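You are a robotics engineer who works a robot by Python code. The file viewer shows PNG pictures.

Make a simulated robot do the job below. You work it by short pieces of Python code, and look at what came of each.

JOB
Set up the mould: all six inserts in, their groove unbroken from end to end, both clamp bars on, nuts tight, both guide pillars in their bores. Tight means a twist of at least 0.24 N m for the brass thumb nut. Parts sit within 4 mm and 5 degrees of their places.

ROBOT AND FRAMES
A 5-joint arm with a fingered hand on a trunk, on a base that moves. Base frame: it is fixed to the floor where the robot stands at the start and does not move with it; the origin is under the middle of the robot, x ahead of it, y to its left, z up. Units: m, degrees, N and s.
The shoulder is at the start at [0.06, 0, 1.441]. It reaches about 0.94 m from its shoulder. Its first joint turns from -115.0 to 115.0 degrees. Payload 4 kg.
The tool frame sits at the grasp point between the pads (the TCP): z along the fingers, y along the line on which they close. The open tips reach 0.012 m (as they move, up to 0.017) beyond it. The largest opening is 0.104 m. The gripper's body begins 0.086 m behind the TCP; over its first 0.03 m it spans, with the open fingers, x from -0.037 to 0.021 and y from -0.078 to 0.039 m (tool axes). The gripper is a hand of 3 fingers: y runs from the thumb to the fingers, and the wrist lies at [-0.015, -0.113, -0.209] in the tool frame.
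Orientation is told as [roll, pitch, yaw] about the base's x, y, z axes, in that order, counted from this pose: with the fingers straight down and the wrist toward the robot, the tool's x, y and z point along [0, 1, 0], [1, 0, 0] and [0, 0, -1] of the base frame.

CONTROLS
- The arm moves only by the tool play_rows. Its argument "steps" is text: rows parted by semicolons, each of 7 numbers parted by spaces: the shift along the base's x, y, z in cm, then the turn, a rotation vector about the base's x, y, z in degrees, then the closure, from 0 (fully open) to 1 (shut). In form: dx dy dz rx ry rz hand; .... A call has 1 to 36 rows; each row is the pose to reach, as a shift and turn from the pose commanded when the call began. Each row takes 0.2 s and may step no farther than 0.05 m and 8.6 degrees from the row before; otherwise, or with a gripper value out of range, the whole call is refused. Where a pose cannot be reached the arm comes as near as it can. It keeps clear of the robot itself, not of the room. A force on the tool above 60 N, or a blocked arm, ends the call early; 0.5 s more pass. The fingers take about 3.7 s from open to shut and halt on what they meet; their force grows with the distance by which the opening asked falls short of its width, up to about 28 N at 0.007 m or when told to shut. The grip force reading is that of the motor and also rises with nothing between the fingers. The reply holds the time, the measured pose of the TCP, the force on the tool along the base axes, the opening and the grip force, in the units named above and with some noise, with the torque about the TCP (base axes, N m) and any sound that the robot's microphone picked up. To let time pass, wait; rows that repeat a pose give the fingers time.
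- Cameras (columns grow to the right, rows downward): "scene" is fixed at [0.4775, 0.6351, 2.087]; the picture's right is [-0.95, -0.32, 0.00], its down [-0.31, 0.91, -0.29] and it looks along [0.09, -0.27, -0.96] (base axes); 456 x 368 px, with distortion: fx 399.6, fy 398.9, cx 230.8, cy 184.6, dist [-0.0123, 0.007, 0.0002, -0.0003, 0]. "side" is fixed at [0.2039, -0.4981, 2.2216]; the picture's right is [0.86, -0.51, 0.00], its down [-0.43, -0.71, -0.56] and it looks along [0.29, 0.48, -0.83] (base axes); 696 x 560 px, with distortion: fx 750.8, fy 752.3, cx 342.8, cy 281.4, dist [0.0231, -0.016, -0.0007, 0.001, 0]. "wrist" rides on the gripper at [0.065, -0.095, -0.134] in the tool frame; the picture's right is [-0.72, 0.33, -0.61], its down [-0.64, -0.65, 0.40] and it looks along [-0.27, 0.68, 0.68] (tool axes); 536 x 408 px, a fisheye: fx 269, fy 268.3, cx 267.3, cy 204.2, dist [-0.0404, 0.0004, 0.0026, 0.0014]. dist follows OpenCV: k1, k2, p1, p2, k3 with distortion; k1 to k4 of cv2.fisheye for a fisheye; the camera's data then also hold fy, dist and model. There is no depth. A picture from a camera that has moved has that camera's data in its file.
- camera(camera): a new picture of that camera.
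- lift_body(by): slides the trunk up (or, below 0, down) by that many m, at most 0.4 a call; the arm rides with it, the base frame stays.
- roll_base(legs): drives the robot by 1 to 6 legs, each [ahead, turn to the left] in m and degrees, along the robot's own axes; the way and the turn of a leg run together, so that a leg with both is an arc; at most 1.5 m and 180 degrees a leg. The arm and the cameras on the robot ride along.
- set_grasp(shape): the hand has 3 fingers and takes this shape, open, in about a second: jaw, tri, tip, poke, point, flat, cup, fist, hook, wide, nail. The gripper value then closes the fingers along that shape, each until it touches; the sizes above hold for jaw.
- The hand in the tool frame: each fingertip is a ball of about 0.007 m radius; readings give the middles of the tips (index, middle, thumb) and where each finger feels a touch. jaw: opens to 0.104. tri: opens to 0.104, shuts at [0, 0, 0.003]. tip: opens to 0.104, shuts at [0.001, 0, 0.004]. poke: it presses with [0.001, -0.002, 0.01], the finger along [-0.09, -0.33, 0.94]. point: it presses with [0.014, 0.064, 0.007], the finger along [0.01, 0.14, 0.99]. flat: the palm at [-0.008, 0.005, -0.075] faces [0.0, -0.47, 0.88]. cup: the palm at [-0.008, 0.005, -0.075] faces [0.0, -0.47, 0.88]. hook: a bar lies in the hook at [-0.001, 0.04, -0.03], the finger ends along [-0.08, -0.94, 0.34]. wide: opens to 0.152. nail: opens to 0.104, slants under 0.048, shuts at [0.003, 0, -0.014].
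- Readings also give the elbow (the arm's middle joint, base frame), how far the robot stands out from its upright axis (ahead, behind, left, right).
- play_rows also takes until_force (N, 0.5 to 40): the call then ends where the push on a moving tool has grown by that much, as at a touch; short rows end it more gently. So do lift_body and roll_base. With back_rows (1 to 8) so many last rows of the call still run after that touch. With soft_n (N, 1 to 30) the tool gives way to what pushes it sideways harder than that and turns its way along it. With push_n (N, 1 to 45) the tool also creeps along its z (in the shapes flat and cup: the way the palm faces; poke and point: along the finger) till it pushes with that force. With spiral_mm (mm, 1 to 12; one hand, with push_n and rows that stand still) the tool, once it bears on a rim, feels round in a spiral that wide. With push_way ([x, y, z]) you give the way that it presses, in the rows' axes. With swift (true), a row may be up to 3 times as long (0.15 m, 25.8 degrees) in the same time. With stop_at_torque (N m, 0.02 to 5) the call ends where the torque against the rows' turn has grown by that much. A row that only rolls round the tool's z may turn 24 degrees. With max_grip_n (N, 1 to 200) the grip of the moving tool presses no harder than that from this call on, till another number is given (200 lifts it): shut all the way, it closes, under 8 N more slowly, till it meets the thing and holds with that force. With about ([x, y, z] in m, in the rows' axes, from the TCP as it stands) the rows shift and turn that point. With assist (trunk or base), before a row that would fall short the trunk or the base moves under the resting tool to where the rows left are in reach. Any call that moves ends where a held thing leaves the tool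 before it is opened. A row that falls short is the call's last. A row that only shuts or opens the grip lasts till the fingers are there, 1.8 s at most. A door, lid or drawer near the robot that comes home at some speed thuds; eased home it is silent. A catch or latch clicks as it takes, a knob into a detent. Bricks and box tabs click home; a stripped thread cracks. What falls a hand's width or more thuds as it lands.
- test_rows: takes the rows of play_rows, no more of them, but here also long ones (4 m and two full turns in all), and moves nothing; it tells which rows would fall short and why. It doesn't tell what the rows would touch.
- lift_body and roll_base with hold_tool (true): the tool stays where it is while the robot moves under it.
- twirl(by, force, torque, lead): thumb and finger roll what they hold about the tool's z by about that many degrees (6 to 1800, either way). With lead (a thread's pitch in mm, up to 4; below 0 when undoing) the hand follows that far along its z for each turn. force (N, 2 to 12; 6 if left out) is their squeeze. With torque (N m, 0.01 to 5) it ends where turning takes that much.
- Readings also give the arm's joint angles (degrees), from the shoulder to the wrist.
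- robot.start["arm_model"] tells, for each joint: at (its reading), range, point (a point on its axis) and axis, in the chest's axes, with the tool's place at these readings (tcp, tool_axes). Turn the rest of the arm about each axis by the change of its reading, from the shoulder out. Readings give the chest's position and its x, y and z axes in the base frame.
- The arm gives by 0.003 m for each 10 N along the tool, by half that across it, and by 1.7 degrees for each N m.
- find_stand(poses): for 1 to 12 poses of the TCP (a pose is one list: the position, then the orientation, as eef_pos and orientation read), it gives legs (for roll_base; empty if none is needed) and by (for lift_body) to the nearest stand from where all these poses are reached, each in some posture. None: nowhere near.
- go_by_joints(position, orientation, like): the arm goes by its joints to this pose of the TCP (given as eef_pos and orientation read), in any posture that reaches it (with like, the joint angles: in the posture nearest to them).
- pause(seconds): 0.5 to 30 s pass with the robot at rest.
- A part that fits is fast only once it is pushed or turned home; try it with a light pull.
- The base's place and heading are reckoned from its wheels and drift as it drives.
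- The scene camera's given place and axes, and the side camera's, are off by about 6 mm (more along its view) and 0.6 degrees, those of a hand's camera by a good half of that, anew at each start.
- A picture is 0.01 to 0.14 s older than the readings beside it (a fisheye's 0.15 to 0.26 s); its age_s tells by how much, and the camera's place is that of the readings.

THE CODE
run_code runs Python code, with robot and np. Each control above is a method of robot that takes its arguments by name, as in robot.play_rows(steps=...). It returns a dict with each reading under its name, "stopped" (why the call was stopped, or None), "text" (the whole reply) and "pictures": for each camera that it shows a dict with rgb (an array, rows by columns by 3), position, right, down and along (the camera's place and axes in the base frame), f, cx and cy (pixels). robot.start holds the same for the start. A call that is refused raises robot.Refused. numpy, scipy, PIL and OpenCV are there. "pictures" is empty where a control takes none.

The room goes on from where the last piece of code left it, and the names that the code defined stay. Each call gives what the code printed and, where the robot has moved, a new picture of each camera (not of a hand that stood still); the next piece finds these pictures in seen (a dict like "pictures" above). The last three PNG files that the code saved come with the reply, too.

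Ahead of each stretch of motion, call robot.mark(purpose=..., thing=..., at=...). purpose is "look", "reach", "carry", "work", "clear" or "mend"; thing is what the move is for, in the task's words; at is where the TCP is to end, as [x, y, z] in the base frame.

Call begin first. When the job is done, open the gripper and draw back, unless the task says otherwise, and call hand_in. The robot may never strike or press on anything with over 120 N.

Request:
begin()

```text
The code runs in /workdir/runs/start0.
time: 0.0
eef_pos: [0.1378, 0.2725, 0.9561]
orientation: [2.9, -28.5, 68.1]
force: [0.2, -1.0, -0.4]
ft_torque: [-0.02, 0.0, 0.01]
gripper_width: 0.1038
grasp_force: 0.1
shape: jaw
fingertips: [[0.0061, 0.0582, 0.0027], [-0.0115, 0.0595, 0.0046], [0.0005, -0.0587, 0.0014]]
joint angles: [-70.6, 100.1, 0.0, 129.0, 0.0, -114.7, 2.8]
elbow: [0.1661, 0.3084, 1.3439]
trunk travel left (down, up): [-0.954, 0.036]
robot x, y, heading: [0.0005, -0.0005, 0.2]
stands out: [0.286, 0.286, 0.391, 0.326]
chest position: [0.0001, 0.0007, 1.4417]
chest axes: [[1.0, 0.0, 0.0], [0.0, 1.0, -0.0002], [0.0, 0.0002, 1.0]]
at 0 s; pictures: scene, wrist, side
```

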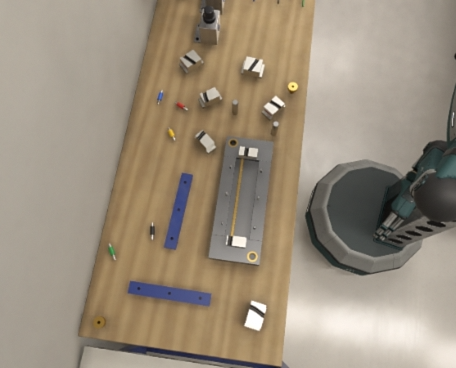

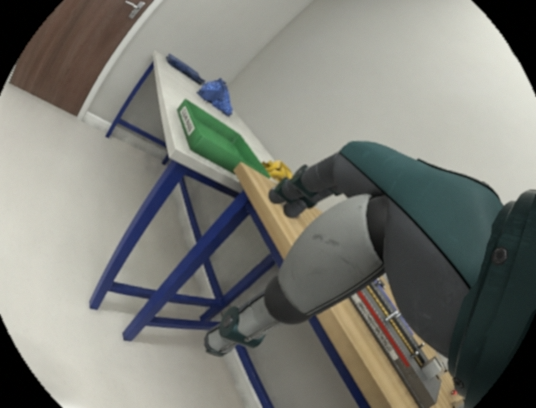

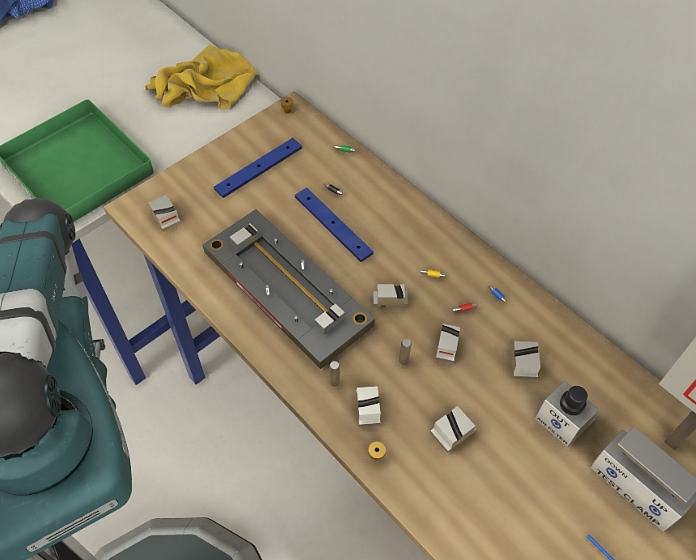

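```python
import cv2, json
from PIL import Image
st=robot.start
print({k:(v if k not in('pictures','text') else None) for k,v in st.items()})
P=st['pictures']
for k,v in P.items():
    print(k,{a:b for a,b in v.items() if a!='rgb'})
def crop(img,x0,y0,x1,y1,s,name):
    c=img[y0:y1,x0:x1]
    c=cv2.resize(c,None,fx=s,fy=s,interpolation=cv2.INTER_CUBIC)
    Image.fromarray(c).save(name)
crop(P['side']['rgb'],180,170,400,390,5,'a.png')
crop(P['side']['rgb'],320,250,560,480,5,'b.png')
crop(P['scene']['rgb'],160,30,320,280,5,'c.png')
```

```text
{'stopped': None, 'text': None, 'time': 0.0, 'eef_pos': [0.1378, 0.2725, 0.9561], 'orientation': [2.9, -28.5, 68.1], 'force': [0.2, -1.0, -0.4], 'ft_torque': [-0.02, 0.0, 0.01], 'gripper_width': 0.1038, 'grasp_force': 0.1, 'shape': 'jaw', 'fingertips': [[0.0061, 0.0582, 0.0027], [-0.0115, 0.0595, 0.0046], [0.0005, -0.0587, 0.0014]], 'joint angles': [-70.6, 100.1, 0.0, 129.0, 0.0, -114.7, 2.8], 'elbow': [0.1661, 0.3084, 1.3439], 'trunk travel left (down, up)': [-0.954, 0.036], 'robot x, y, heading': [0.0005, -0.0005, 0.2], 'stands out': [0.286, 0.286, 0.391, 0.326], 'chest position': [0.0001, 0.0007, 1.4417], 'chest axes': [[1.0, 0.0, 0.0], [0.0, 1.0, -0.0002], [0.0, 0.0002, 1.0]], 'pictures': None, 'arm_model': {'at': [-70.6, 100.14, 0.0, 129.03, 0.0, -114.73, 2.8], 'range': [[-112.0, 112.0], [-18.0, 155.0], [0.0, 0.0], [2.0, 147.0], [0.0, 0.0], [-115.0, 115.0], [-172.0, 172.0]], 'point': [[0.06, -0.0003, -0.0999], [0.06, -0.0003, 0.0001], [0.0933, 0.0943, -0.0178], [0.1688, 0.3086, -0.0964], [0.1484, 0.2507, -0.1989], [0.0878, 0.0786, -0.3566], [0.1089, 0.1388, -0.3855]], 'axis': [[0.0, 0.0002, -1.0], [-0.9432, 0.3321, 0.0001], [0.0, 0.0, 0.0], [-0.9432, 0.3321, 0.0001], [0.0, 0.0, 0.0], [-0.9432, 0.3321, 0.0001], [0.3024, 0.8588,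 -0.4135]], 'slides': [False, False, False, False, False, False, False], 'tcp': [0.1383, 0.2729, -0.4853], 'tool_axes': [[-0.9354, 0.3508, 0.0446], [0.3284, 0.815, 0.4774], [0.1311, 0.4612, -0.8775]]}}
scene {'position': array([0.4775, 0.6351, 2.087 ]), 'right': array([-0.946 , -0.3242,  0.    ]), 'down': array([-0.3104,  0.9057, -0.2886]), 'along': array([ 0.0936, -0.273 , -0.9574]), 'f': 399.6, 'cx': 230.8, 'cy': 184.6, 'fy': 398.9, 'dist': array([-0.0123,  0.007 ,  0.0002, -0.0003,  0.    ]), 'model': 'radial', 'age_s': 0.026}
wrist {'position': array([0.0296, 0.1565, 1.0301]), 'right': array([ 0.6978, -0.2704,  0.6633]), 'down': array([ 0.4391, -0.5701, -0.6944]), 'along': array([ 0.5658,  0.7758, -0.2791]), 'f': 269.0, 'cx': 267.3, 'cy': 204.2, 'fy': 268.3, 'dist': array([-0.0404,  0.0004,  0.0026,  0.0014]), 'model': 'fisheye', 'age_s': 0.212}
side {'position': array([ 0.2039, -0.4981,  2.2216]), 'right': array([ 0.8572, -0.5149,  0.    ]), 'down': array([-0.4265, -0.71  , -0.5604]), 'along': array([ 0.2886,  0.4804, -0.8282]), 'f': 750.8, 'cx': 342.8, 'cy': 281.4, 'fy': 752.3, 'dist': array([ 0.0231, -0.016 , -0.0007,  0.001 ,  0.    ]), 'model': 'radial', 'age_s': 0.033}
at 0 s; pictures: a.png, b.png, c.png
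```

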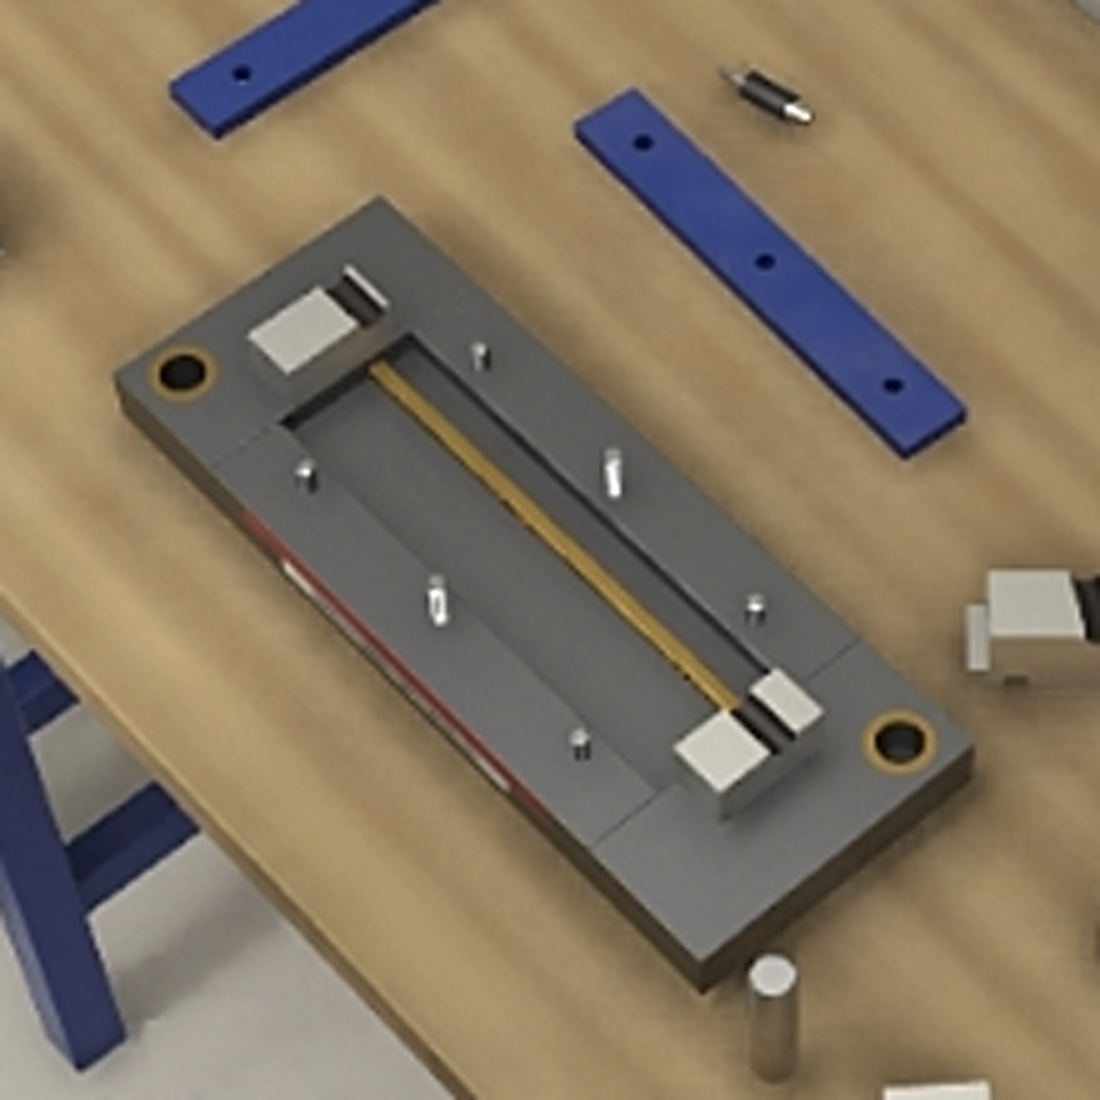

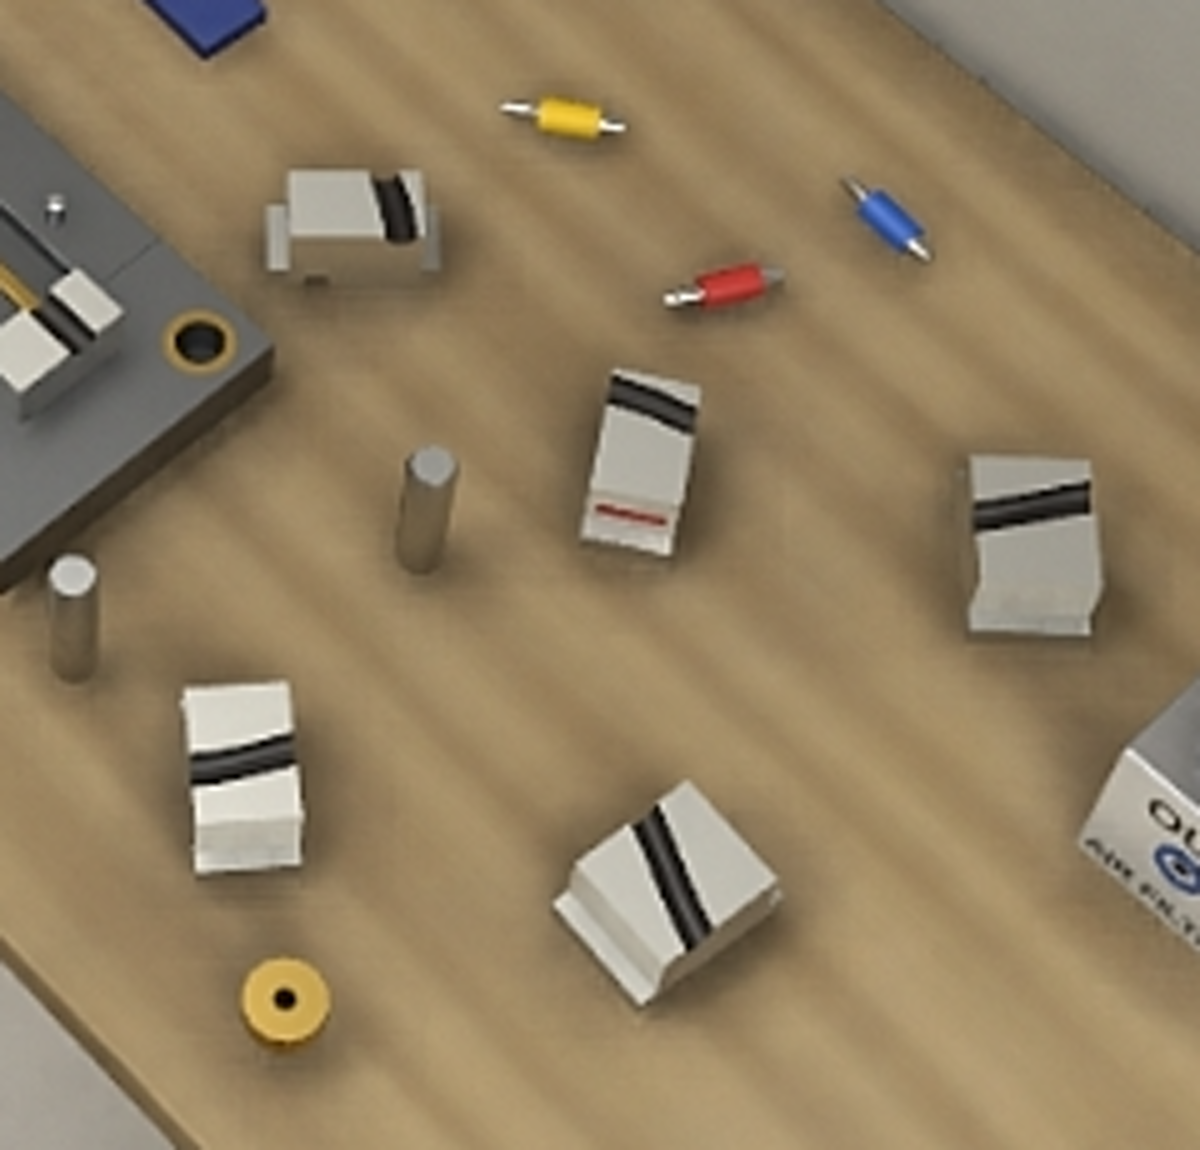

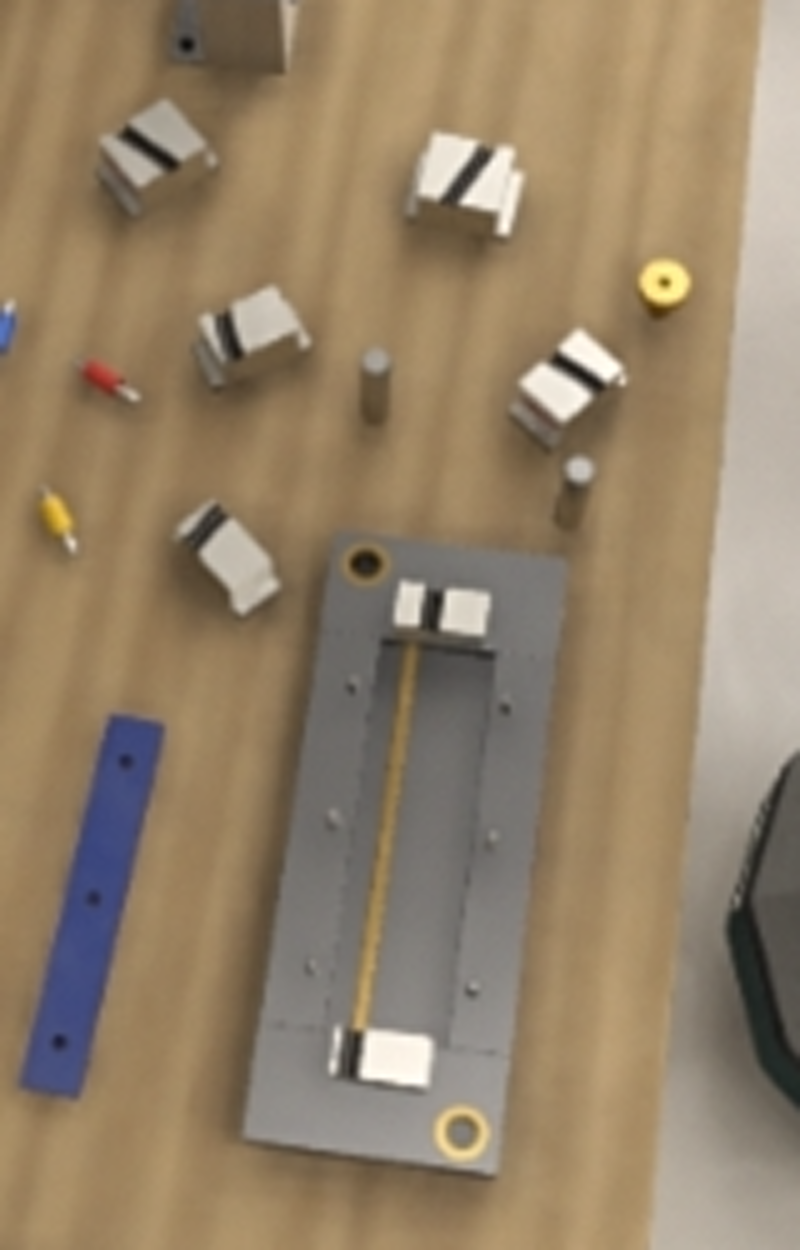

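```python
def avg(cam,n=8):
    L=[robot.camera(camera=cam)['pictures'][cam] for i in range(n)]
    d=dict(L[-1]); d['rgb']=np.clip(np.mean([l['rgb'].astype(float) for l in L],0)+.5,0,255).astype(np.uint8)
    return d
S0=avg('side',10); C0=avg('scene',10)
def K(c): return np.array([[c['f'],0,c['cx']],[0,c['fy'],c['cy']],[0,0,1.]])
def Rm(c): return np.array([c['right'],c['down'],c['along']],float)
def ray(c,uv):
    p=np.array(uv,float).reshape(-1,1,2)
    if c['model']=='fisheye': n=cv2.fisheye.undistortPoints(p,K(c),np.array(c['dist'],float))
    else: n=cv2.undistortPoints(p,K(c),np.array(c['dist'],float))
    n=n.reshape(-1,2); d=np.c_[n,np.ones(len(n))]@Rm(c)
    d/=np.linalg.norm(d,axis=1)[:,None]
    return d if np.ndim(uv)>1 else d[0]
def proj(c,X):
    X0=np.array(X,float); X=X0.reshape(-1,3)
    q=(X-np.array(c['position']))@Rm(c).T
    if c['model']=='fisheye':
        r=np.hypot(q[:,0],q[:,1]); th=np.arctan2(r,q[:,2]); k=c['dist']
        td=th*(1+k[0]*th**2+k[1]*th**4+k[2]*th**6+k[3]*th**8)
        s=td/np.maximum(r,1e-12)
        uv=np.c_[c['f']*q[:,0]*s+c['cx'],c['fy']*q[:,1]*s+c['cy']]
    else:
        x=q[:,0]/q[:,2];y=q[:,1]/q[:,2];r2=x*x+y*y;k=c['dist']
        f=1+k[0]*r2+k[1]*r2**2+k[4]*r2**3
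        xd=x*f+2*k[2]*x*y+k[3]*(r2+2*x*x); yd=y*f+k[2]*(r2+2*y*y)+2*k[3]*x*y
        uv=np.c_[c['f']*xd+c['cx'],c['fy']*yd+c['cy']]
    return uv if X0.ndim>1 else uv[0]
def onz(c,uv,z):
    d=ray(c,uv); p=np.array(c['position'])
    t=(z-p[2])/d[...,2]
    return p+d*(t[...,None] if np.ndim(t) else t)
def tri(obs):
    A=np.zeros((3,3));b=np.zeros(3)
    for c,uv in obs:
        d=ray(c,uv);M=np.eye(3)-np.outer(d,d);A+=M;b+=M@np.array(c['position'])
    X=np.linalg.solve(A,b)
    return X,[np.round(proj(c,X)-uv,2) for c,uv in obs]
def gcrop(img,x0,y0,x1,y1,s,name=None,step=10,pts=None,gamma=1):
    c=img[y0:y1,x0:x1]
    if gamma!=1: c=(255*(c/255.)**gamma).astype(np.uint8)
    c=cv2.resize(c,None,fx=s,fy=s,interpolation=cv2.INTER_CUBIC).copy()
    for x in range((x0//step+1)*step,x1,step):
        X=int((x-x0+.5)*s); cv2.line(c,(X,0),(X,8),(255,0,0),1); cv2.putText(c,str(x),(X-12,20),0,.4,(255,0,0),1)
    for y in range((y0//step+1)*step,y1,step):
        Y=int((y-y0+.5)*s); cv2.line(c,(0,Y),(8,Y),(255,0,0),1); cv2.putText(c,str(y),(10,Y+4),0,.4,(255,0,0),1)
    if pts is not None:
        for p in pts: cv2.circle(c,(int((p[0]-x0+.5)*s),int((p[1]-y0+.5)*s)),2,(255,0,255),-1)
    if name: Image.fromarray(c).save(name)
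    return c
A=lambda x,y:(180+x/5-.5,170+y/5-.5)
B=lambda x,y:(320+x/5-.5,250+y/5-.5)
Cc=lambda x,y:(160+x/5-.5,30+y/5-.5)
pairs={'bore1':(A(182,371),Cc(461,1133)),'bore2':(A(899,742),Cc(366,564)),
'c_nl':(A(115,377),Cc(497,1175)),'c_fl':(A(381,196),Cc(243,1137)),'c_fr':(A(974,747),Cc(335,535)),'c_nr':(A(702,962),Cc(567,558)),
'pil1':(B(73,575),Cc(579,469)),'pil2':(B(432,466),Cc(376,361)),'nut':(B(285,998),Cc(665,282)),
'h1':(A(643,142),Cc(59,1042)),'h2':(A(765,261),Cc(93,898)),'h3':(A(892,385),Cc(126,762))}
for k,(a,b) in pairs.items():
    X,e=tri([(S0,a),(C0,b)]); print(k,X.round(4),e)
gcrop(S0['rgb'],135,80,325,240,6,'a.png')
gcrop(C0['rgb'],80,230,290,350,6,'b.png')
```

```text
bore1 [0.4686 0.4861 0.917 ] [array([-2.06,  0.49]), array([-1.36, -0.87])]
bore2 [0.6364 0.1656 0.9165] [array([-2.21,  0.86]), array([-1.3 , -0.86])]
c_nl [0.4422 0.5015 0.9129] [array([-2.49,  0.55]), array([-1.64, -1.05])]
c_fl [0.5877 0.5292 0.9161] [array([-1.98,  0.6 ]), array([-1.38, -0.89])]
c_fr [0.6628 0.1506 0.9109] [array([-2.39,  0.97]), array([-1.4 , -0.94])]
c_nr [0.5175 0.1203 0.9161] [array([-2.43,  0.83]), array([-1.36, -0.86])]
pil1 [0.5267 0.0805 0.9608] [array([-2.53,  0.89]), array([-1.4, -0.9])]
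pil2 [0.6693 0.05   0.9599] [array([-2.31,  0.98]), array([-1.29, -0.89])]
nut [ 0.5151 -0.0883  0.9195] [array([-2.98,  1.1 ]), array([-1.48, -0.97])]
h1 [0.7121 0.5103 0.8969] [array([-1.6 ,  0.61]), array([-1.15, -0.73])]
h2 [0.7247 0.421  0.8972] [array([-1.63,  0.66]), array([-1.13, -0.72])]
h3 [0.7371 0.3328 0.8967] [array([-1.81,  0.76]), array([-1.2 , -0.78])]
at 0 s; pictures: a.png, b.png
```

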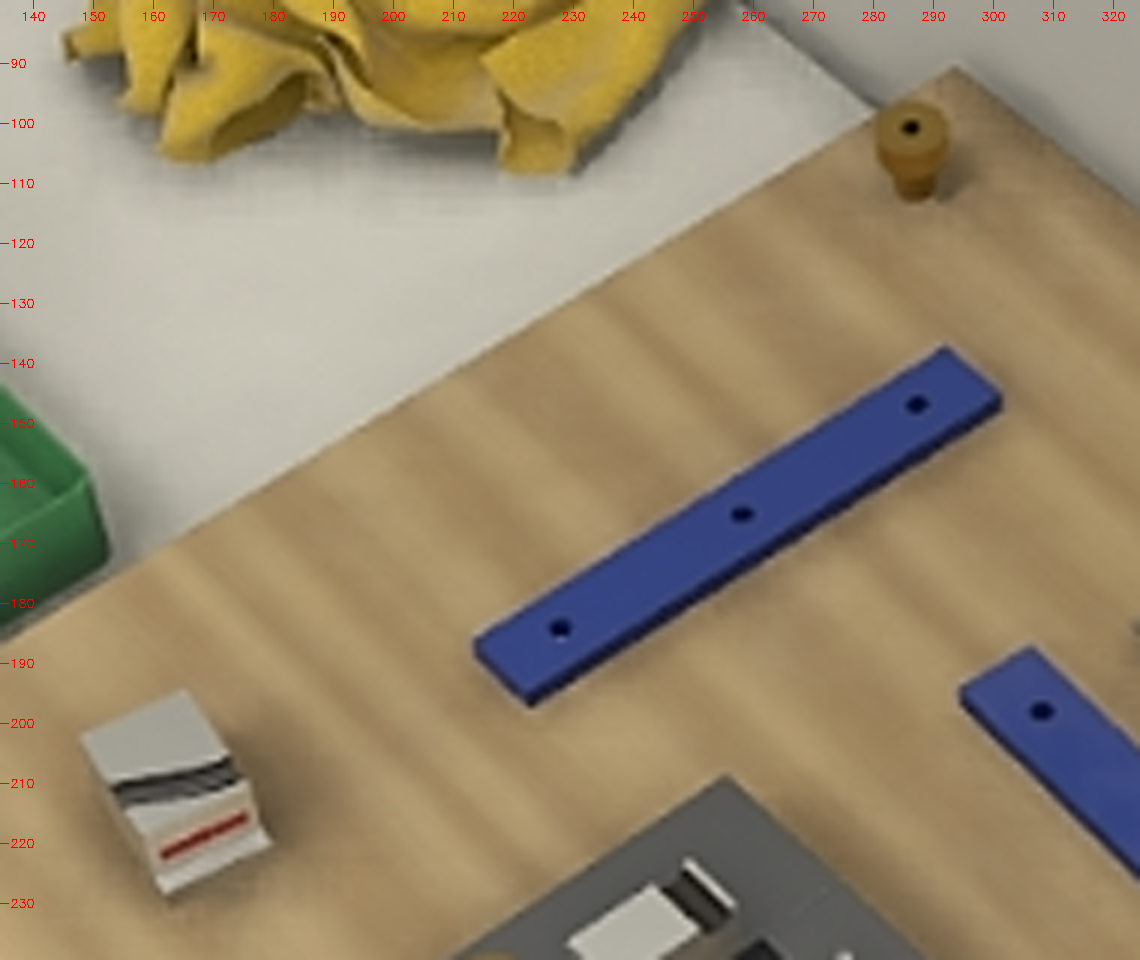

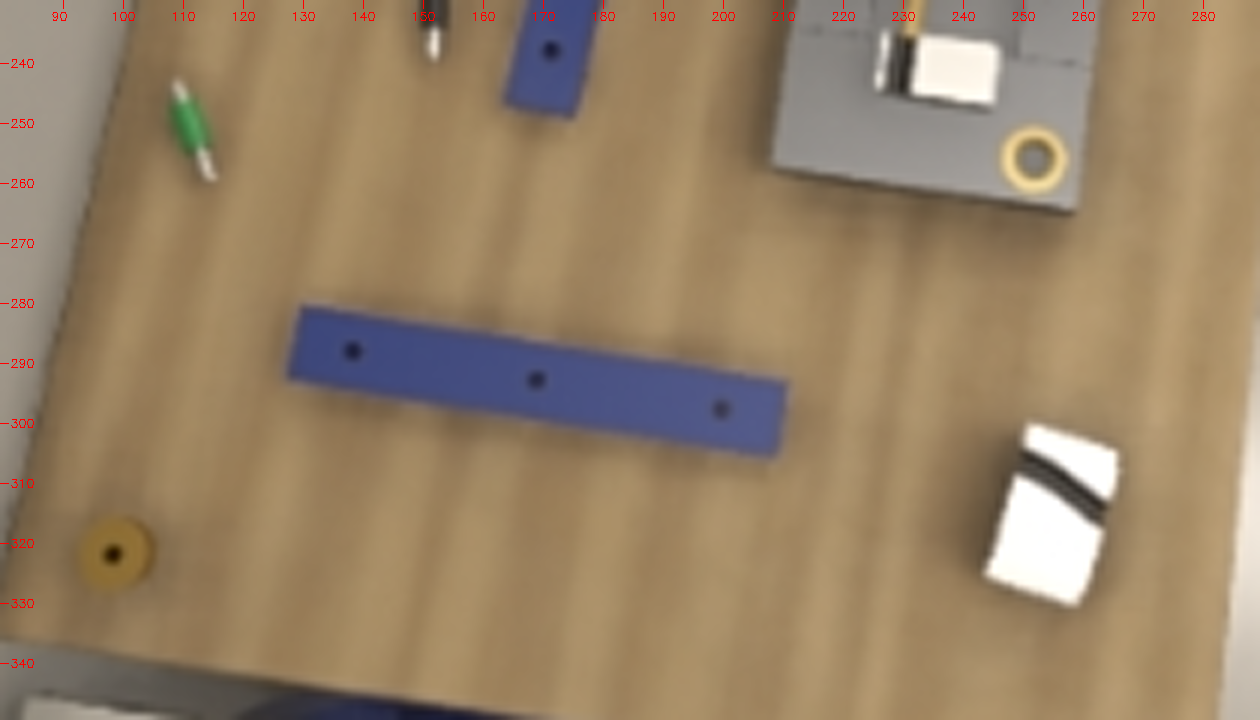

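```python
W0=avg('wrist',8)
gcrop(W0['rgb'],320,250,480,408,7,'a.png')
ins_side={'A':(390,295),'B':(448,342),'C':(526,358),'D':(368,405),'E':(453,428),'F':(164,211)}
ins_scene={'A':(205,141),'B':(210,97),'C':(191,61),'D':(274,107),'E':(253,67),'F':(255,315)}
t=[gcrop(S0['rgb'],x-25,y-25,x+25,y+25,10) for x,y in ins_side.values()]
Image.fromarray(np.vstack([np.hstack(t[:3]),np.hstack(t[3:])])).save('b.png')
t=[gcrop(C0['rgb'],x-18,y-18,x+18,y+18,14) for x,y in ins_scene.values()]
Image.fromarray(np.vstack([np.hstack(t[:3]),np.hstack(t[3:])])).save('c.png')
```

```text
at 0 s; pictures: a.png, b.png, c.png
```

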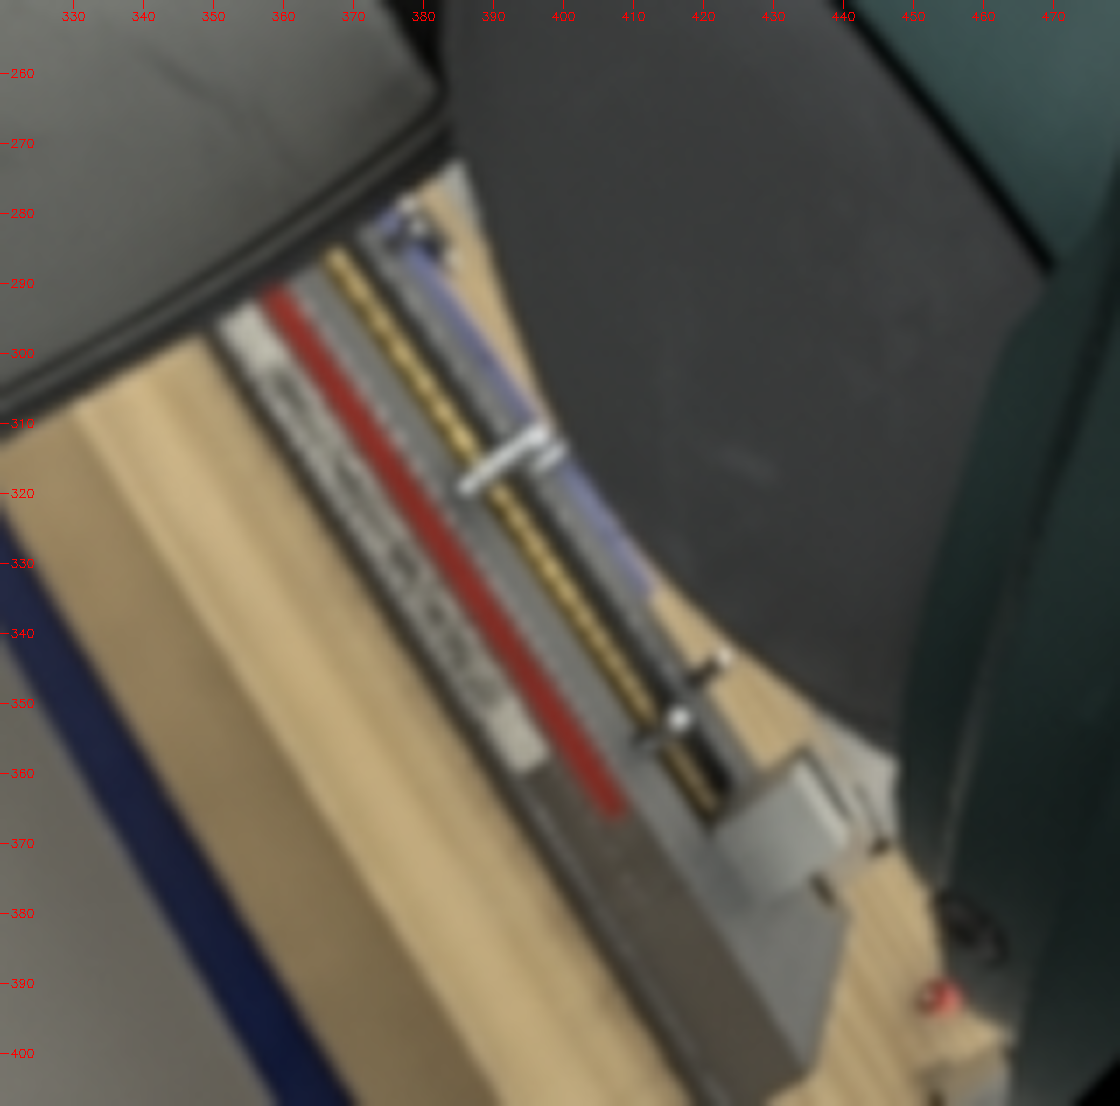

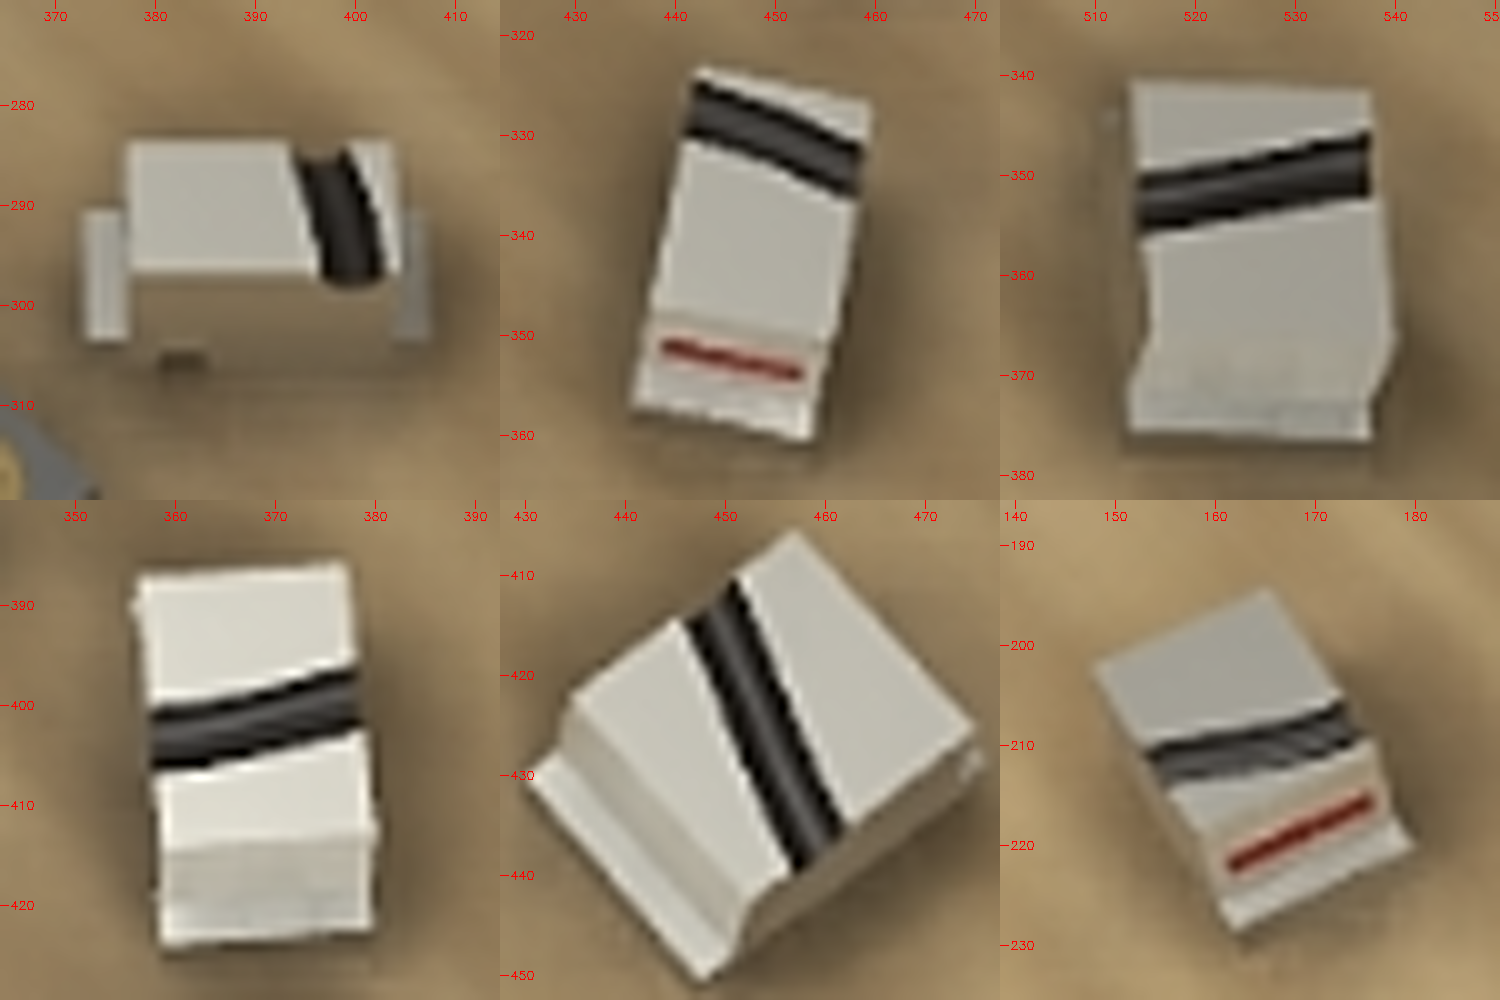

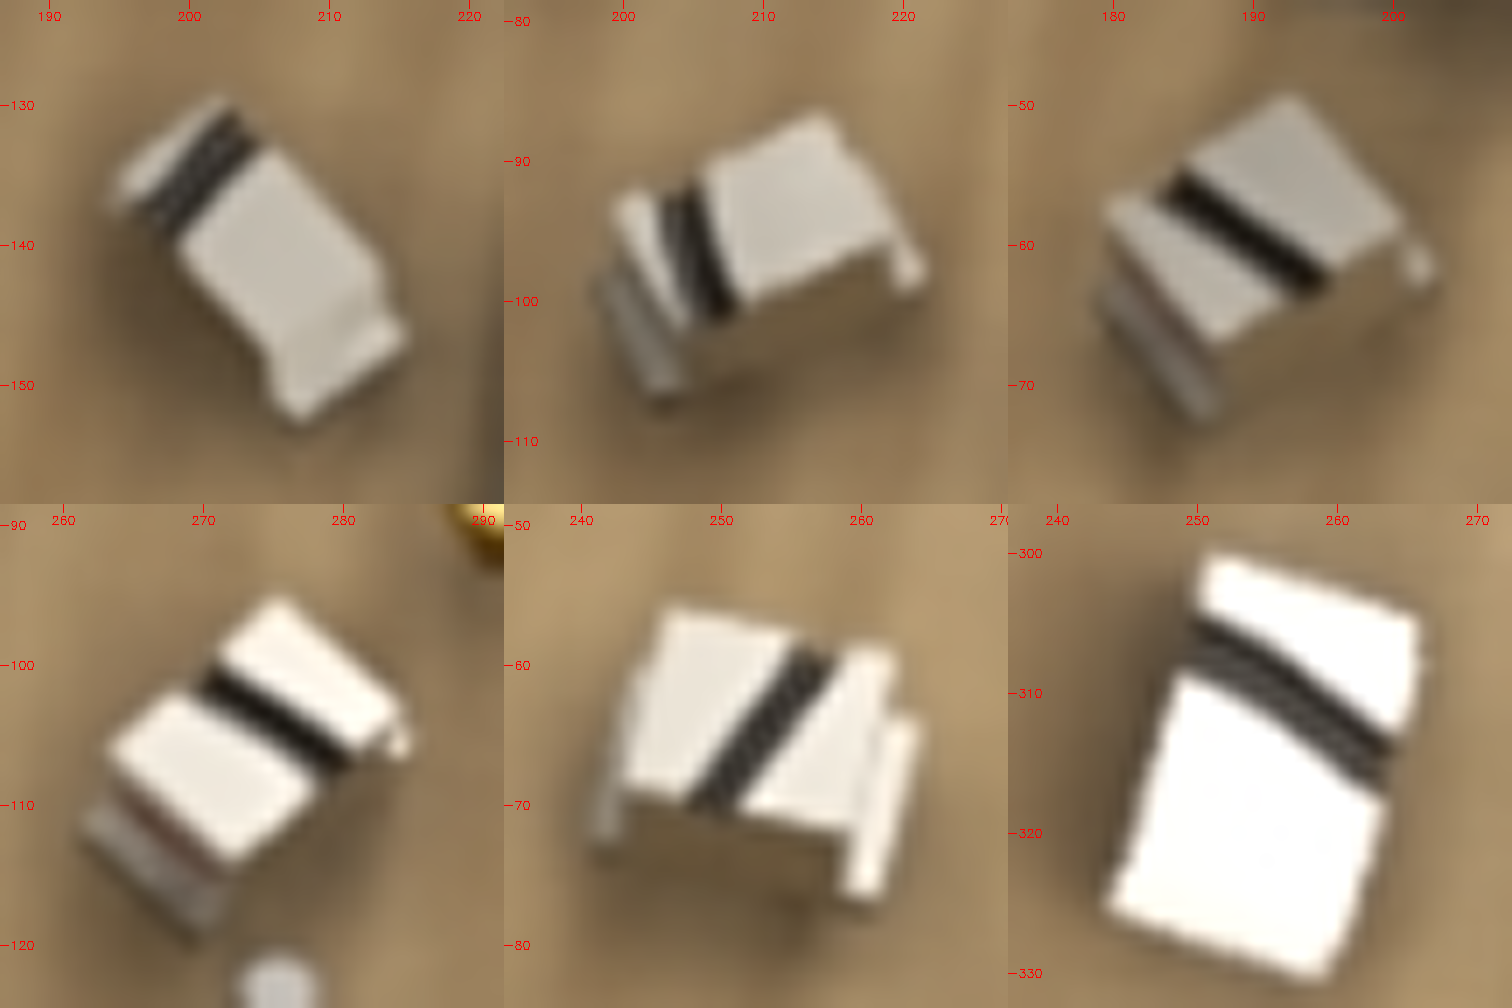

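```python
from scipy.optimize import least_squares
from scipy.spatial.transform import Rotation as Rot
np.set_printoptions(suppress=True,linewidth=160,precision=4)
def adj(c,p):
    d=dict(c); R=Rot.from_rotvec(p[3:6]).as_matrix()
    d['position']=np.array(c['position'])+p[:3]
    for k in('right','down','along'): d[k]=R@np.array(c[k])
    return d
def ts(k,X,Y):
    i='ABCDEF'.index(k); x,y=ins_side[k]; return (x-25+(X-500*(i%3))/10-.5,y-25+(Y-500*(i//3))/10-.5)
def tc(k,X,Y):
    i='ABCDEF'.index(k); x,y=ins_scene[k]; return (x-18+(X-504*(i%3))/14-.5,y-18+(Y-504*(i//3))/14-.5)
A2=lambda x,y:(135+x/6-.5,80+y/6-.5)
C2=lambda x,y:(80+x/6-.5,230+y/6-.5)
pairs.update({'nut2':(A2(911,127),C2(113,554)),'g1':(A2(560,628),C2(721,409)),'g2':(A2(742,514),C2(536,380)),'g3':(A2(917,404),C2(352,351)),
'E1':(ts('E',795,528),tc('E',664,605)),'E2':(ts('E',977,726),tc('E',896,650)),'E3':(ts('E',751,903),tc('E',857,832)),'E4':(ts('E',570,698),tc('E',620,785)),
})
for k in ['E1','E2','E3','E4']: print(k,tri([(S0,pairs[k][0]),(C0,pairs[k][1])]))
for a in [ts('E',795,528),ts('E',977,726),ts('E',751,903),ts('E',570,698)]: print(onz(S0,a,.93))
for a in [tc('E',664,605),tc('E',896,650),tc('E',857,832),tc('E',620,785)]: print(onz(C0,a,.93))
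gcrop(C0['rgb'],295,130,456,290,7,'a.png')
gcrop(S0['rgb'],0,180,280,560,3,'b.png',step=20)
gcrop(W0['rgb'],70,30,370,400,3,'c.png',step=20)
```

```text
E1 (array([ 0.6796, -0.1107,  0.9716]), [array([ 1.07, -0.52]), array([0.52, 0.38])])
E2 (array([ 0.6599, -0.1467,  0.9481]), [array([-15.85,   6.19]), array([-7.28, -5.8 ])])
E3 (array([ 0.6476, -0.1361,  0.8734]), [array([-6.94,  2.81]), array([-3.31, -2.42])])
E4 (array([ 0.6675, -0.0979,  0.9048]), [array([ 9.86, -4.81]), array([5.12, 3.37])])
[ 0.6931 -0.0976  0.93  ]
[ 0.6985 -0.1468  0.93  ]
[ 0.6429 -0.1534  0.93  ]
[ 0.6376 -0.1039  0.93  ]
[ 0.6893 -0.1394  0.93  ]
[ 0.6329 -0.1455  0.93  ]
[ 0.6266 -0.095   0.93  ]
[ 0.6836 -0.0889  0.93  ]
at 0 s; pictures: a.png, b.png, c.png
```

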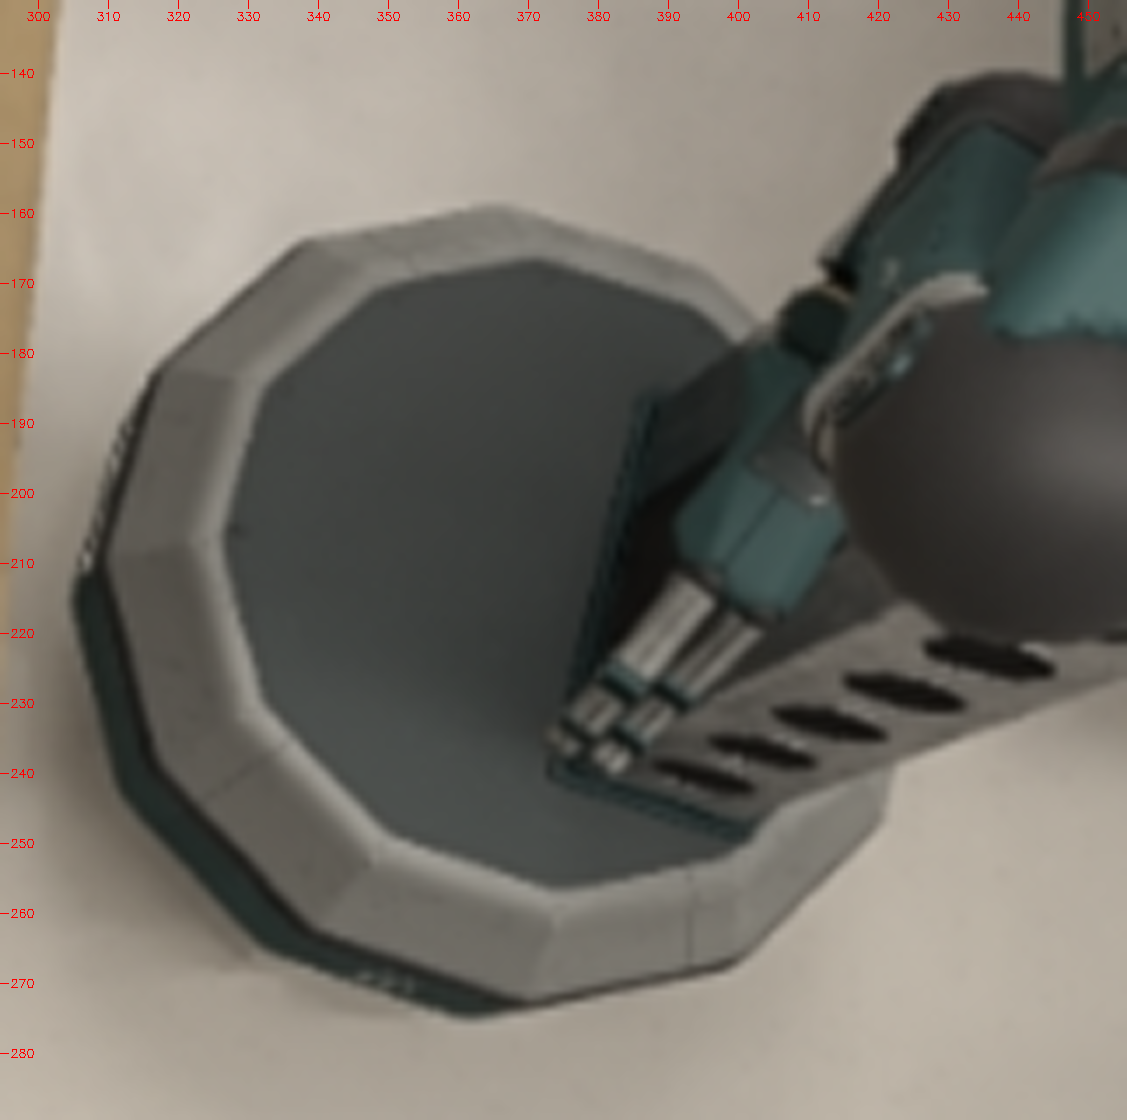

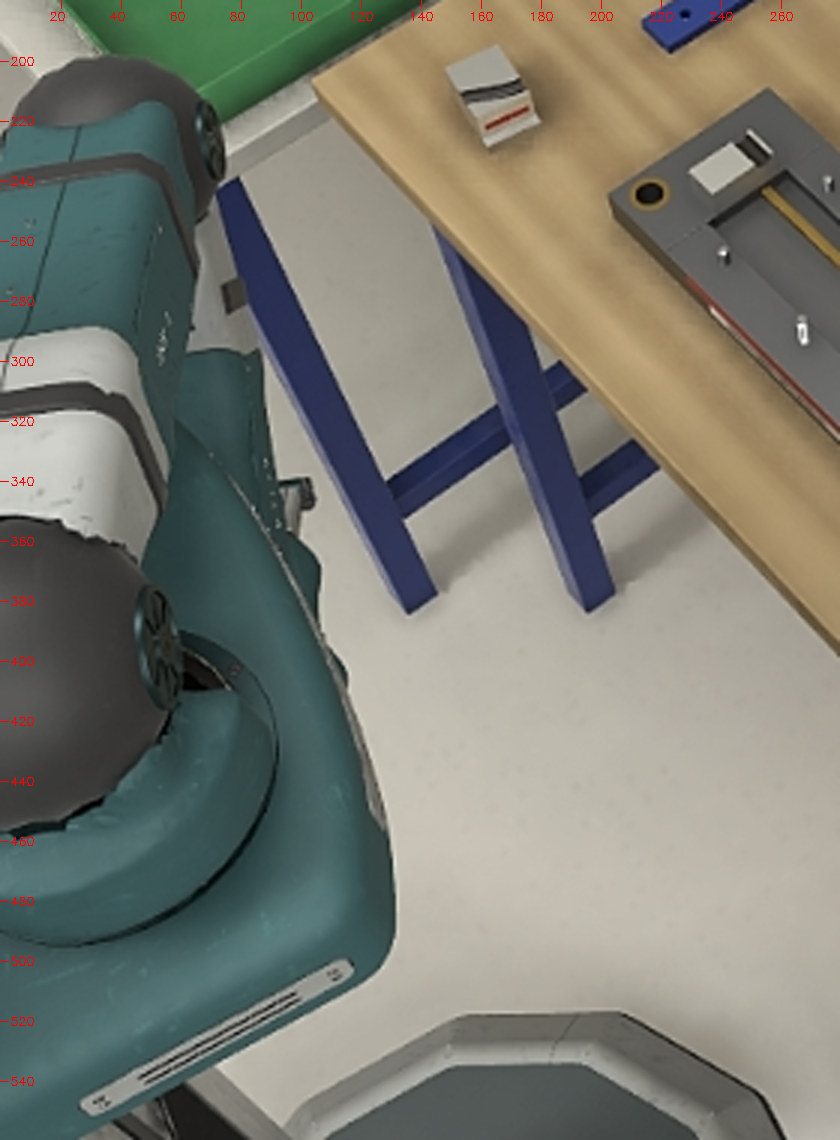

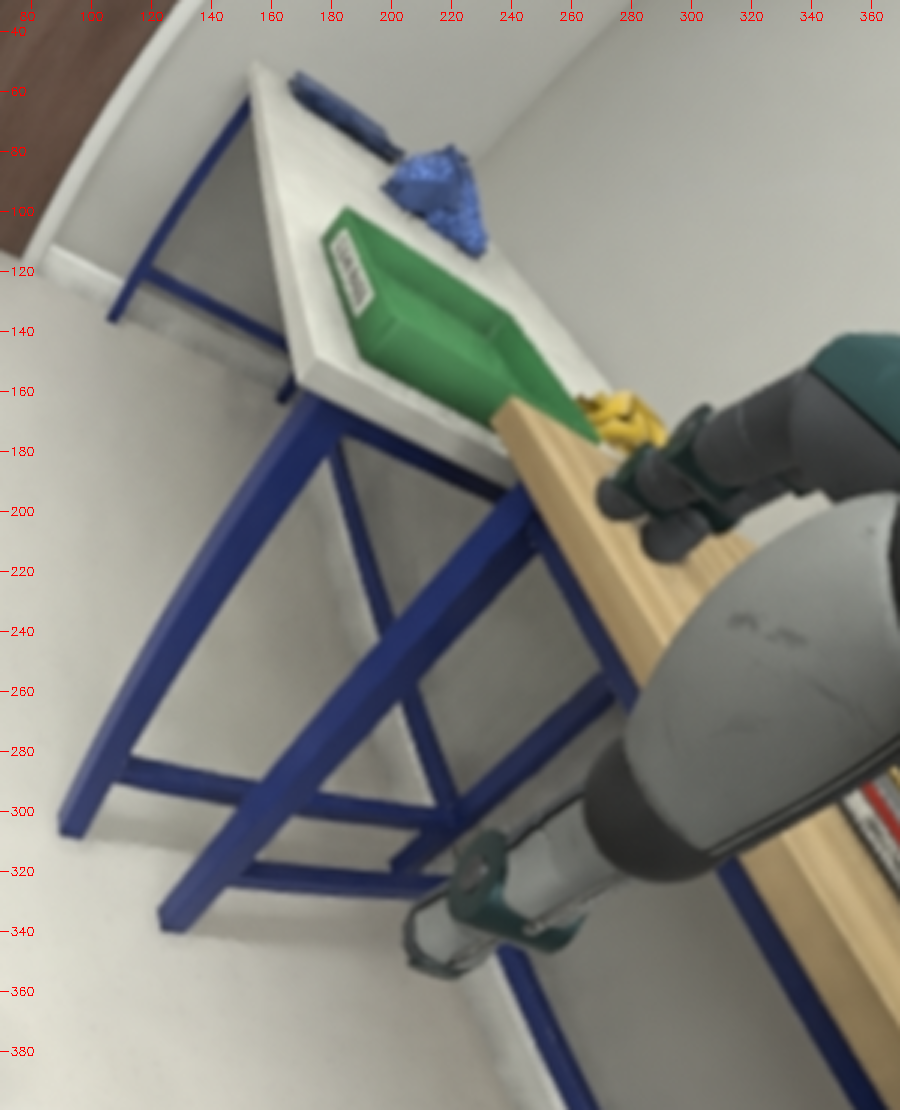

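```python
for k in ['E1','E2','E3','E4']: pairs.pop(k)
pairs.update({'E1':(ts('E',795,528),tc('E',620,785)),'E2':(ts('E',977,726),tc('E',664,605)),'E3':(ts('E',751,903),tc('E',896,650)),'E4':(ts('E',570,698),tc('E',857,832))})
Wc=lambda x,y:(70+x/3-.5,30+y/3-.5); Wa=lambda x,y:(320+x/7-.5,250+y/7-.5); Sb=lambda x,y:(x/3-.5,180+y/3-.5); Ca=lambda x,y:(295+x/7-.5,130+y/7-.5)
obs=[]
for k,(a,b) in pairs.items(): obs+=[(k,0,a,.4),(k,1,b,.4)]
obs+=[('tc',0,Sb(313,80),.7),('tc',2,Wc(514,397),.7),('leg1',0,Sb(588,612),.7),('leg1',2,Wc(163,931),.8),('leg2',0,Sb(410,614),.7),('leg2',2,Wc(61,836),.8),
('c_nr',2,Wa(810,1078),.7),('stud1',2,Wa(543,428),.8),('stud1',0,A(436,582),.6),('stud1',1,Cc(492,835),.6),('dnr',2,Wa(682,716),.7),('dnr',0,A(581,738),.6),('dnr',1,Cc(505,703),.6),
('dfr',2,Wa(726,656),.7),('dfr',0,A(755,603),.6),('dfr',1,Cc(351,683),.6)]
names=sorted(set(o[0] for o in obs)); cams=[S0,C0,W0]
X0=np.array([tri([(cams[o[1]],o[2]) for o in obs if o[0]==n])[0] for n in names])
R0=np.array([[0,1,0],[1,0,0],[0,0,-1.]]).T
def Rof(o): return Rot.from_euler('xyz',o,degrees=True).as_matrix()@R0
def Oof(R): return Rot.from_matrix(R@R0.T).as_euler('xyz',degrees=True)
print(Rof(st['orientation']).T)
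tips=np.array(st['eef_pos'])+np.array(st['fingertips'])@Rof(st['orientation']).T
print(proj(C0,tips),Ca(563,742),Ca(615,760)); print((proj(W0,tips)-[69.5,29.5])*3)
inner=[Ca(*p) for p in [(695,305),(537,257),(380,288),(263,392),(222,545),(265,712),(392,835),(560,890),(730,857)]]
for z in(.2,.25,.3):
    q=onz(C0,inner,z); print(z,np.hypot(q[:,0],q[:,1]),np.degrees(np.arctan2(q[:,1],q[:,0])).round(1))
    q=onz(S0,[Sb(455,1066),Sb(590,1062)],z); print(z,np.hypot(q[:,0],q[:,1]),np.degrees(np.arctan2(q[:,1],q[:,0])).round(1))
```

```text
[[-0.9357  0.3501  0.0445]
 [ 0.3278  0.8154  0.4772]
 [ 0.1308  0.461  -0.8777]]
[[377.5452 233.9145]
 [371.6732 230.6487]
 [389.3153 209.8261]] (374.92857142857144, 235.5) (382.3571428571429, 238.07142857142856)
[[623.4895 493.6753]
 [666.1888 535.7917]
 [455.242  913.4741]]
0.2 [0.2399 0.224  0.2075 0.1973 0.1947 0.2051 0.215  0.2309 0.2471] [-111.4  -82.9  -51.7  -17.9   16.8   51.3   83.1  112.9  141.4]
0.2 [0.2504 0.2459] [76.5 48.9]
0.25 [0.2134 0.2035 0.1976 0.2    0.2069 0.2207 0.2278 0.2361 0.2421] [-109.8  -78.8  -45.8  -12.2   20.2   51.4   80.4  108.4  136.4]
0.25 [0.2336 0.2342] [74.6 46. ]
0.3 [0.187  0.1842 0.1901 0.2045 0.2198 0.2363 0.241  0.2426 0.239 ] [-107.9  -73.8  -39.4   -6.7   23.3   51.6   78.1  104.2  131.3]
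0.3 [0.217  0.2231] [72.4 42.8]
at 0 s; pictures: none, as the robot has not moved
```

```python
def res(x):
    cs=[adj(c,x[6*i:6*i+6]) for i,c in enumerate(cams)]
    r=[x[0:3]/.006,x[3:6]/.008,x[6:9]/.006,x[9:12]/.008,x[12:15]/.003,x[15:18]/.005]
    rb,zb,ab=x[18:21]; X=x[21:].reshape(-1,3)
    for n,i,uv,s in obs: r.append((proj(cs[i],X[names.index(n)])-uv)/s)
    g=lambda a:np.array([[rb*np.cos(t),rb*np.sin(t),zb] for t in np.radians(np.array(a)+ab)])
    r.append(((proj(cs[1],g(np.arange(-105,136,30)))-inner)/.8).ravel())
    r.append(((proj(cs[0],g([75,45]))-[Sb(455,1066),Sb(590,1062)])/1.5).ravel())
    r.append(((proj(cs[1],tips[:2])-[Ca(615,760),Ca(563,742)])/1.2).ravel())
    r.append(((proj(cs[2],tips[:2])-[Wc(618,500),Wc(668,540)])/2).ravel())
    for grp in(['bore1','bore2','c_nl','c_fl','c_fr','c_nr'],['h1','h2','h3','g1','g2','g3'],['nut','nut2'],['pil1','pil2']):
        z=np.array([X[names.index(n),2] for n in grp]); r.append((z-z.mean())/.0003)
    return np.concatenate(r)
s=least_squares(res,np.r_[np.zeros(18),.215,.25,0,X0.ravel()],loss='soft_l1',x_scale='jac')
x=s.x; print(x[:18].reshape(3,6),x[18:21],s.cost)
PT=dict(zip(names,x[21:].reshape(-1,3)))
for n in names: print(n,PT[n])
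corS,corC=x[:6].copy(),x[6:12].copy()
S1,C1=adj(S0,corS),adj(C0,corC)
cov=np.linalg.inv(s.jac.T@s.jac); print(np.sqrt(np.diag(cov))[21:].reshape(-1,3)[names.index('stud1')])
```

```text
[[-0.0007 -0.0063  0.006  -0.0038  0.0038 -0.0044]
 [-0.0001 -0.0027 -0.0085 -0.0079 -0.0077  0.0002]
 [ 0.0023  0.0035  0.0005 -0.0013  0.0006  0.0012]] [0.2188 0.2558 0.1618] 13.841231457369554
E1 [ 0.6943 -0.1069  0.9191]
E2 [ 0.6992 -0.157   0.9205]
E3 [ 0.643  -0.1632  0.9204]
E4 [ 0.6379 -0.113   0.9193]
bore1 [0.4729 0.4768 0.9111]
bore2 [0.6409 0.1551 0.9111]
c_fl [0.5924 0.5191 0.9111]
c_fr [0.6663 0.1384 0.911 ]
c_nl [0.4465 0.4907 0.911 ]
c_nr [0.5213 0.1099 0.911 ]
dfr [0.6213 0.2369 0.9254]
dnr [0.5281 0.2182 0.9244]
g1 [0.5769 0.6335 0.8926]
g2 [0.6653 0.6496 0.8926]
g3 [0.7537 0.6657 0.8926]
h1 [0.7167 0.4995 0.8926]
h2 [0.7293 0.4104 0.8926]
h3 [0.7416 0.3219 0.8926]
leg1 [0.3524 0.6675 0.0214]
leg2 [0.1875 0.7612 0.0276]
nut [ 0.5188 -0.0996  0.915 ]
nut2 [0.818  0.785  0.9149]
pil1 [0.5306 0.0703 0.9562]
pil2 [0.6734 0.039  0.9562]
stud1 [0.5099 0.3061 0.9374]
tc [0.3052 0.7339 0.8791]
[0.003  0.0023 0.0025]
at 0 s; pictures: none, as the robot has not moved
```

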